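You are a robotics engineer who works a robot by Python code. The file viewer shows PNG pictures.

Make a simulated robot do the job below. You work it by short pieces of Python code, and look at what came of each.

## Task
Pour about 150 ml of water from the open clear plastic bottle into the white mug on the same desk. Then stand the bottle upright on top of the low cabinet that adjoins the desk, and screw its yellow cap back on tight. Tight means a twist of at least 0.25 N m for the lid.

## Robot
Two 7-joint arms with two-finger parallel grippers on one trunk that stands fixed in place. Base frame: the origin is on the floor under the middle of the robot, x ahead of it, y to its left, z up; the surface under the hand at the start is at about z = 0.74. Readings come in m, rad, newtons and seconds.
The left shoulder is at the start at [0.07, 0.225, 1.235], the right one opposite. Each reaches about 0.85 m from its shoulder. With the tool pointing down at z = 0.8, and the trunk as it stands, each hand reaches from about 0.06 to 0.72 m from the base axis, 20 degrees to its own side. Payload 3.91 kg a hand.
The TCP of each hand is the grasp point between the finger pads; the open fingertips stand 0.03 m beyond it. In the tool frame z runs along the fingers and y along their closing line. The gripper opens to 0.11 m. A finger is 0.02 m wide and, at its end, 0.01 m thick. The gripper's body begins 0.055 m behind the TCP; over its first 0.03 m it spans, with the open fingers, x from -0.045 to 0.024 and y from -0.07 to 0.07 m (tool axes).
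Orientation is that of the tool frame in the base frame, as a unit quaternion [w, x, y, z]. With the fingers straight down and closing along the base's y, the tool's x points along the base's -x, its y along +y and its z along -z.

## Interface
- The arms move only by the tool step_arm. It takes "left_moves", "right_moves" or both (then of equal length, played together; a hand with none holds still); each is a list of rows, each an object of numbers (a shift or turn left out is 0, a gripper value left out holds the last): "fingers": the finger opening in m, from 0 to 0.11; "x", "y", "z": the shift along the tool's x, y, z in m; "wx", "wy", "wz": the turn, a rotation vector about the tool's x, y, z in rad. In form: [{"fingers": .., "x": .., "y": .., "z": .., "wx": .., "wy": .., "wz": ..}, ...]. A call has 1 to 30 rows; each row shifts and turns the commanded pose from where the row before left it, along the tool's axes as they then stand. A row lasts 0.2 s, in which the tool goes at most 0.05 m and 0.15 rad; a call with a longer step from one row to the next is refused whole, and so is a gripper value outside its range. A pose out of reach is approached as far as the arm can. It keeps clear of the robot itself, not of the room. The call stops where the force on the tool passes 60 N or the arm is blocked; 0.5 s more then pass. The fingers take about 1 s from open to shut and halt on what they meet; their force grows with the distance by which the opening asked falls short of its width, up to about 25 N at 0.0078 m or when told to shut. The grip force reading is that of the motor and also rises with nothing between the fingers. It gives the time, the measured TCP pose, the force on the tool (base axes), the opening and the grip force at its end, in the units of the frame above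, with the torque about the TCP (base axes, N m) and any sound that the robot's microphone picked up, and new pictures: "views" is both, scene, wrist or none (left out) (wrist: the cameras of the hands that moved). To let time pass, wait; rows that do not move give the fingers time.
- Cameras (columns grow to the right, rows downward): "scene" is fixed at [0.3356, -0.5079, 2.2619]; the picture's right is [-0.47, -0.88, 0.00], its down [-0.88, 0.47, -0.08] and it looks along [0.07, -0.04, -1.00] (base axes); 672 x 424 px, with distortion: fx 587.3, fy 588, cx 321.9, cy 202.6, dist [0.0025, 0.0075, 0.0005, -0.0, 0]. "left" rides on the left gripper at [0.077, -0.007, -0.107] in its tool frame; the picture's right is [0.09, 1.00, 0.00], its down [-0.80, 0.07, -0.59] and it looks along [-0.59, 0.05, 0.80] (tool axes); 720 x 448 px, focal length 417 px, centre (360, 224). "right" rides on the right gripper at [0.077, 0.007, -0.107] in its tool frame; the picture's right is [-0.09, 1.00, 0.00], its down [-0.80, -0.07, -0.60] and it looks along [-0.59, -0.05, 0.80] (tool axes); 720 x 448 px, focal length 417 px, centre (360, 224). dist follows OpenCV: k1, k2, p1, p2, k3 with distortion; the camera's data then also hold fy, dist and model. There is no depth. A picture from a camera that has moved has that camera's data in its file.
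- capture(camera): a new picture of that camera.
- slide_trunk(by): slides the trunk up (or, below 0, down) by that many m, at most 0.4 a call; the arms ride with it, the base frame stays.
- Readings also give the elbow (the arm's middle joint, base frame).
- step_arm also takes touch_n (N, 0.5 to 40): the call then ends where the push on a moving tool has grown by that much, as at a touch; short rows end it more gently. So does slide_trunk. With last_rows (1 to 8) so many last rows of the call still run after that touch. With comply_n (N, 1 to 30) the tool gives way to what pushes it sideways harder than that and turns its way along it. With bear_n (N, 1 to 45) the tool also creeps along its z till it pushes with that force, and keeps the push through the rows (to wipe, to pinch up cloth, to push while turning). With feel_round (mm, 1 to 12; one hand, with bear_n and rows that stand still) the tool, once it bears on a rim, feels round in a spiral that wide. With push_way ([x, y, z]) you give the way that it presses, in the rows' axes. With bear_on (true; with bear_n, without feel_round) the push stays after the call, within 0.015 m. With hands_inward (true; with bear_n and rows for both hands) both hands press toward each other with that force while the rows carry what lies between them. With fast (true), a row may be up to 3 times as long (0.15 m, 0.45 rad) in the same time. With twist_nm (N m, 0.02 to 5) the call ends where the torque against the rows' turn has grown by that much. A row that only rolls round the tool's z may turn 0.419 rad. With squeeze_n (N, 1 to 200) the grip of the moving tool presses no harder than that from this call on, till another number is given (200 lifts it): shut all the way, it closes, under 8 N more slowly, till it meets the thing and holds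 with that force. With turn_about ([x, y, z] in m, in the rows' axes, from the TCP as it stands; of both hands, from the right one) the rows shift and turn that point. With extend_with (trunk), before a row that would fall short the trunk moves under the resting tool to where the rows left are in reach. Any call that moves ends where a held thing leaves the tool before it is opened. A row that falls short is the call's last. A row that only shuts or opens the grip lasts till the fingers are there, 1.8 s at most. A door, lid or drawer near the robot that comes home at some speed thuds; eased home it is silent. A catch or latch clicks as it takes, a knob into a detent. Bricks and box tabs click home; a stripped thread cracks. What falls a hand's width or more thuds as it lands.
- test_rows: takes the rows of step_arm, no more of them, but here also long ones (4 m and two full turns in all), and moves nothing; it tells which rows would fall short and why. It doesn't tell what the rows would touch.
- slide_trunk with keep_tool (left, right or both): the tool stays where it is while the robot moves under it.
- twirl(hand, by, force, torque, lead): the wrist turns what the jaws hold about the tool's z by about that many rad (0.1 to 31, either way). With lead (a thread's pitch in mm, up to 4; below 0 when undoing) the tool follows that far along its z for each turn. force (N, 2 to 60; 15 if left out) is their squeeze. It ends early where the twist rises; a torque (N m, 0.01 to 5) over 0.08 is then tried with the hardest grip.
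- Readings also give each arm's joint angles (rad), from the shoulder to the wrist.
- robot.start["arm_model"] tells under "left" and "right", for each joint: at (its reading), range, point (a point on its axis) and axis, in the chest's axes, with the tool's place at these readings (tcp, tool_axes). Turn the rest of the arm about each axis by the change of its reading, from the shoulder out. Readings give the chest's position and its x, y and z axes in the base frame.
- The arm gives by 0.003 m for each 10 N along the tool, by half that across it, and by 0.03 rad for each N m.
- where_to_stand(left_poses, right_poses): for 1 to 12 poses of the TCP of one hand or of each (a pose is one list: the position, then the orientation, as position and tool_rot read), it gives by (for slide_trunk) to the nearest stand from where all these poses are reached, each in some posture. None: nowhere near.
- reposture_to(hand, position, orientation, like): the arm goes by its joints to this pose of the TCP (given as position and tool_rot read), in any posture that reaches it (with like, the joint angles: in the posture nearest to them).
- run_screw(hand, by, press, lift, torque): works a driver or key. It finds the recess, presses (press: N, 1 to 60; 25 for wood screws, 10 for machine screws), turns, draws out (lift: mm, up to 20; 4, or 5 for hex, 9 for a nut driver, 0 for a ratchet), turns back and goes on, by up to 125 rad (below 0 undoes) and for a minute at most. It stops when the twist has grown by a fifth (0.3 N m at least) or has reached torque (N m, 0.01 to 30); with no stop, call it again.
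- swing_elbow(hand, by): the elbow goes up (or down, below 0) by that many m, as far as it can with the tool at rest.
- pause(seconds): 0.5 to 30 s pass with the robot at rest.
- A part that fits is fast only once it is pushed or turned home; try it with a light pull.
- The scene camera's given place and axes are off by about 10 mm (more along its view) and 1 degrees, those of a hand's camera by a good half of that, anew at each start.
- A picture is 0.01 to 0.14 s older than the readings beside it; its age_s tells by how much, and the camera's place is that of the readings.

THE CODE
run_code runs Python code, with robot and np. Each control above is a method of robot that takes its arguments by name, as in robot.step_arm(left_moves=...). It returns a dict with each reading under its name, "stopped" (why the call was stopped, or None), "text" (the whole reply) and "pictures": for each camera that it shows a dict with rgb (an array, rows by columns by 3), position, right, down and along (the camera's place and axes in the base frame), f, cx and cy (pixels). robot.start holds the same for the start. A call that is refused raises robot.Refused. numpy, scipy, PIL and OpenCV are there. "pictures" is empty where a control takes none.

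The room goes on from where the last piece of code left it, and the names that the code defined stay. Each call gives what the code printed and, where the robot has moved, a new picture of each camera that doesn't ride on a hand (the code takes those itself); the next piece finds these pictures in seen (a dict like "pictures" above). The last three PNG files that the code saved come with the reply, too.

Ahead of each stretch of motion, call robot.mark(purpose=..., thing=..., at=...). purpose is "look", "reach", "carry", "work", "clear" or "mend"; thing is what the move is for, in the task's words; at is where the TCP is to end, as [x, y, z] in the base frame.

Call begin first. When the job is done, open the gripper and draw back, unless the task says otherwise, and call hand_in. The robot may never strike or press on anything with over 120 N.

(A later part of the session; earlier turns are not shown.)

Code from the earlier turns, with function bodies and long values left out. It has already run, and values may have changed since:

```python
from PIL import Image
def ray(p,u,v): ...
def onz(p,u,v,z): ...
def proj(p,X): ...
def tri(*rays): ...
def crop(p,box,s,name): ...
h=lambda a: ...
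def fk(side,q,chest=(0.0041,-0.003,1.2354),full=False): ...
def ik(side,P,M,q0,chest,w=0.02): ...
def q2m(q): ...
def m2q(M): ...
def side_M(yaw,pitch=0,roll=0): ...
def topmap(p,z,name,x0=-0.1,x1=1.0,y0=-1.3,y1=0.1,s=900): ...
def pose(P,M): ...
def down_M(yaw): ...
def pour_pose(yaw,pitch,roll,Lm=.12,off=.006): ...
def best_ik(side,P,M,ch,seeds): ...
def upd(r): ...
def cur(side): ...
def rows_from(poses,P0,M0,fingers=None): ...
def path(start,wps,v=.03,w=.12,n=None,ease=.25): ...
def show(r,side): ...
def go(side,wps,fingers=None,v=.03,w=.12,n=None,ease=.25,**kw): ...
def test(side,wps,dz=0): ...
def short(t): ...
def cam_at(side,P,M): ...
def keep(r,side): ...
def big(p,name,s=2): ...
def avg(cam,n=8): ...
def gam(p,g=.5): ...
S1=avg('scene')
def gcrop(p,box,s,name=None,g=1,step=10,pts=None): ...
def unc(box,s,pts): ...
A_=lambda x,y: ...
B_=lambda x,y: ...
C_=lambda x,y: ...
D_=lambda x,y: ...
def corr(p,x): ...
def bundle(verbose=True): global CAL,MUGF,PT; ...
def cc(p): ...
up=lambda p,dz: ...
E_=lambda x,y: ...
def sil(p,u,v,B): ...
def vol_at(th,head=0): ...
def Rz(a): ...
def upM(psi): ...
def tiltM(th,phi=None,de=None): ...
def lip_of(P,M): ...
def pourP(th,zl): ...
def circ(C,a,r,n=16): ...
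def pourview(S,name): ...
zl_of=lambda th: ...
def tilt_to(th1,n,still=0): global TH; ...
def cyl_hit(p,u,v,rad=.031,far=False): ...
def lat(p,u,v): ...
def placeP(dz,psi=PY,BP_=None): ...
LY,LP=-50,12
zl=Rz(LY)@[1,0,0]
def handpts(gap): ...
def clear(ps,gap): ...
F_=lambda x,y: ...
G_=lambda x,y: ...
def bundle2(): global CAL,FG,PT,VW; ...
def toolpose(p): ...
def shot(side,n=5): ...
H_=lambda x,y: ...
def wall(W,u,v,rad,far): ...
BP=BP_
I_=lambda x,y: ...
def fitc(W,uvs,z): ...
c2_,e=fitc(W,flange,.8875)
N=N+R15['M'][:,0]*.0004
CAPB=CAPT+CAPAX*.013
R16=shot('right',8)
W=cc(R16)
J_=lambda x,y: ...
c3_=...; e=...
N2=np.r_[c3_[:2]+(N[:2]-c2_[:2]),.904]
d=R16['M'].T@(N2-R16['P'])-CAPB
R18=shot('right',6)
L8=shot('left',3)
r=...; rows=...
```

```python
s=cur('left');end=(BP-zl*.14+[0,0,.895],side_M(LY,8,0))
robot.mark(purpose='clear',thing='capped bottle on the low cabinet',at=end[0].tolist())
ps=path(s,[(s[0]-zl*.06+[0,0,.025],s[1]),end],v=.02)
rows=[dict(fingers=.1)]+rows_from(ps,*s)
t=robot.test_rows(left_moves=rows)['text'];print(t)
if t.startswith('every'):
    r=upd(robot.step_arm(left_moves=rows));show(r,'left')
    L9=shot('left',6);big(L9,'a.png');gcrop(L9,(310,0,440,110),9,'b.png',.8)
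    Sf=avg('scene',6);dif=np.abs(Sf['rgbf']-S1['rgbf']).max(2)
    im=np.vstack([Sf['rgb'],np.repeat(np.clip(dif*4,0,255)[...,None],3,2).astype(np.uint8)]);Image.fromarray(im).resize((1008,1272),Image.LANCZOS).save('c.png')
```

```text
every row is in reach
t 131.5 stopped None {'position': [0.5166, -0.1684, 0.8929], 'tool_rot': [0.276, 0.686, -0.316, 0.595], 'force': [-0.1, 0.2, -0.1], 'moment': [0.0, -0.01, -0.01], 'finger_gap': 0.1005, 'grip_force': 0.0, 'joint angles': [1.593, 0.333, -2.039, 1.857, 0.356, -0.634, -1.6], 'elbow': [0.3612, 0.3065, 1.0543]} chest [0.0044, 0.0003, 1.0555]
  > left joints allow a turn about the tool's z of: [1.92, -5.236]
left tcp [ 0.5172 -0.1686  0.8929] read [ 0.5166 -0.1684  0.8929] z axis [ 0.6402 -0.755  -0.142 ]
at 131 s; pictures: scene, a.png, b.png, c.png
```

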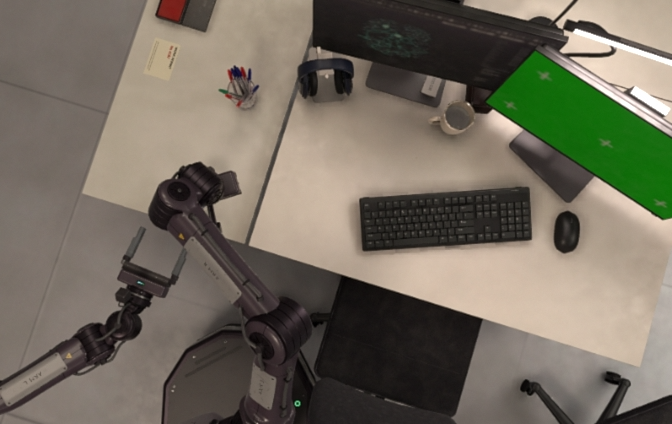

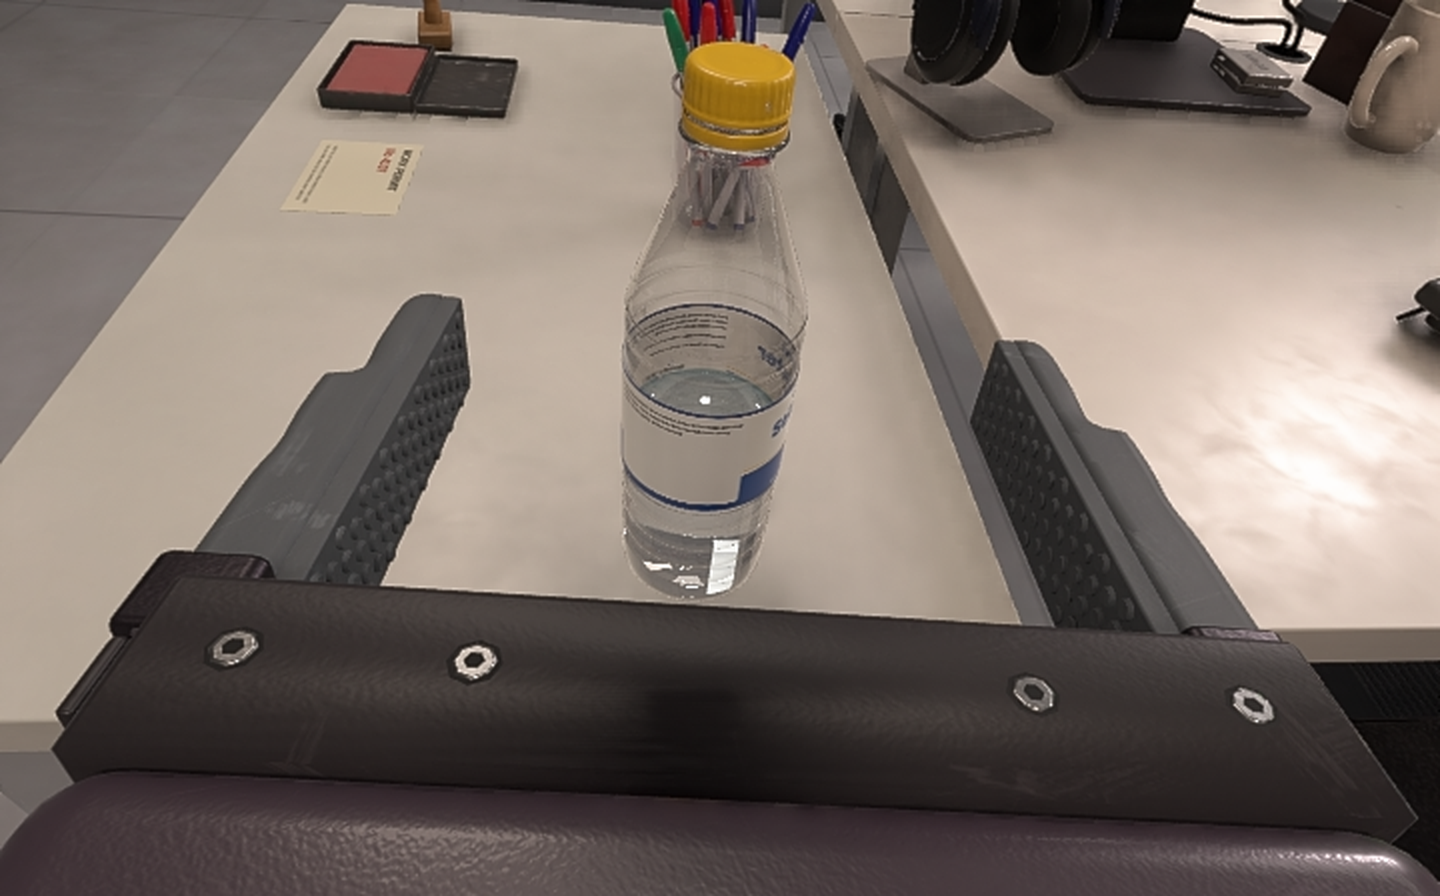

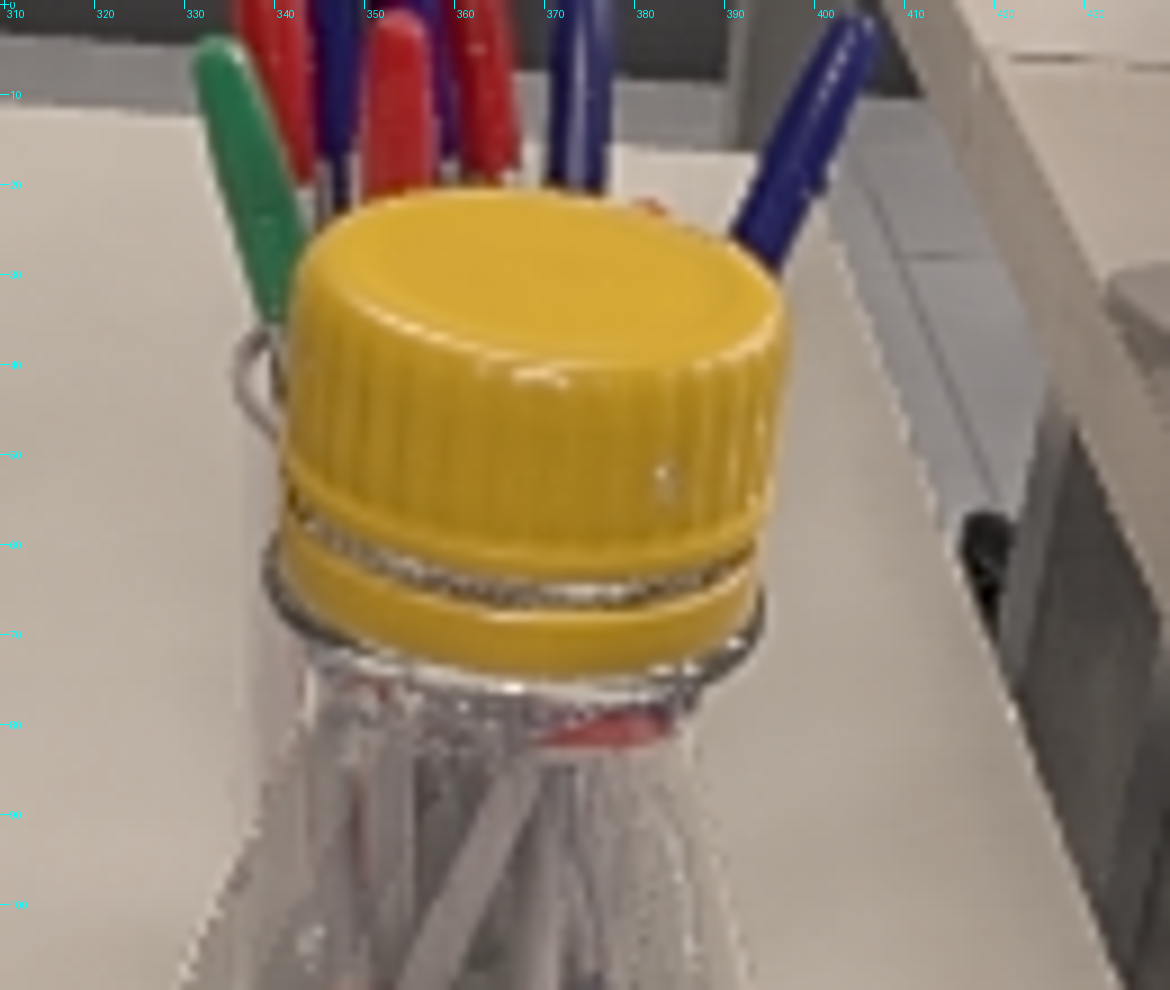

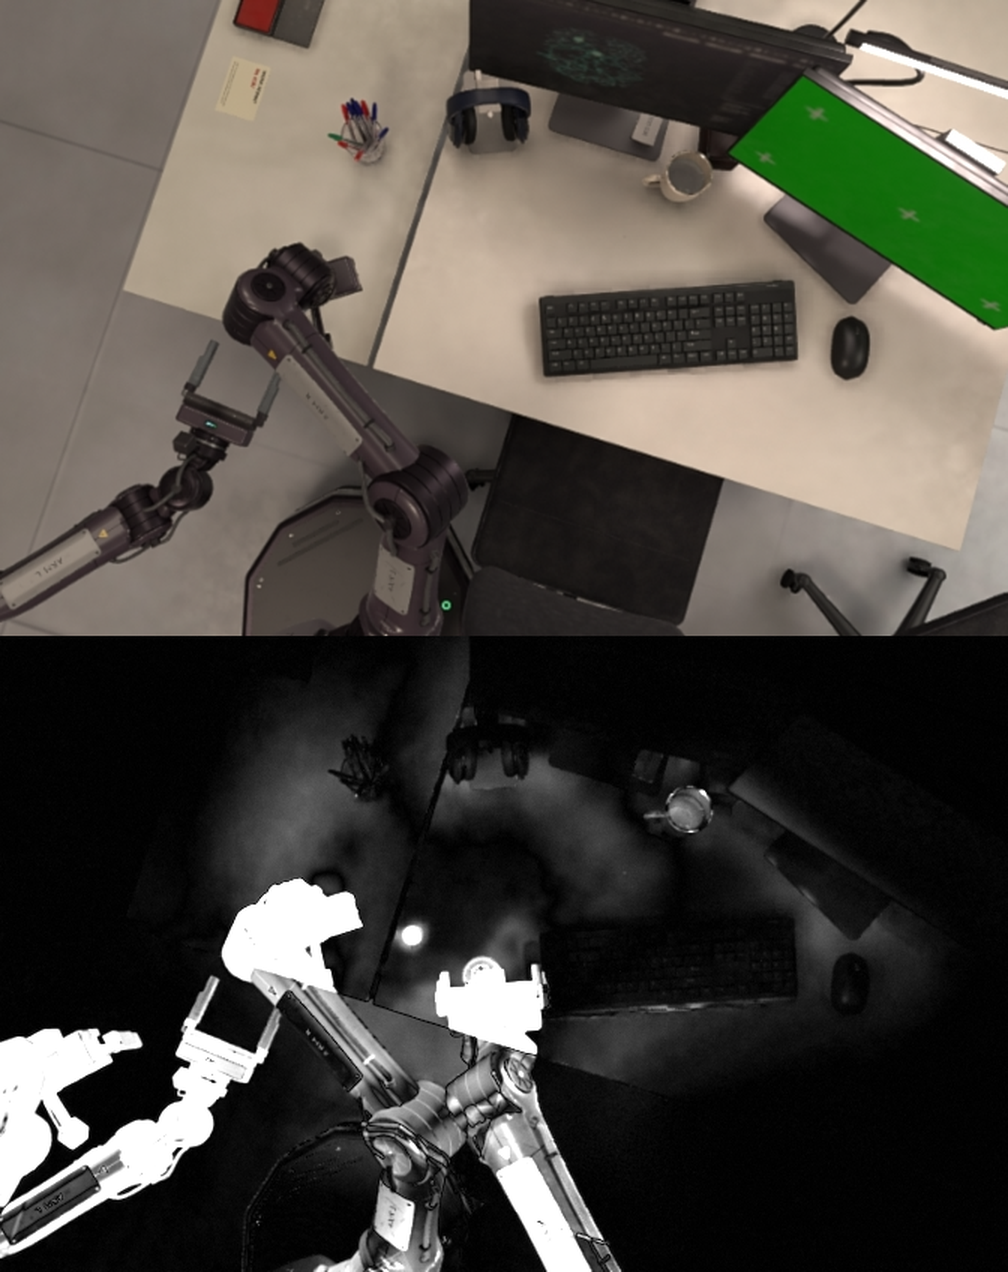

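Request:
hand_in()

```text
Handed in.
```

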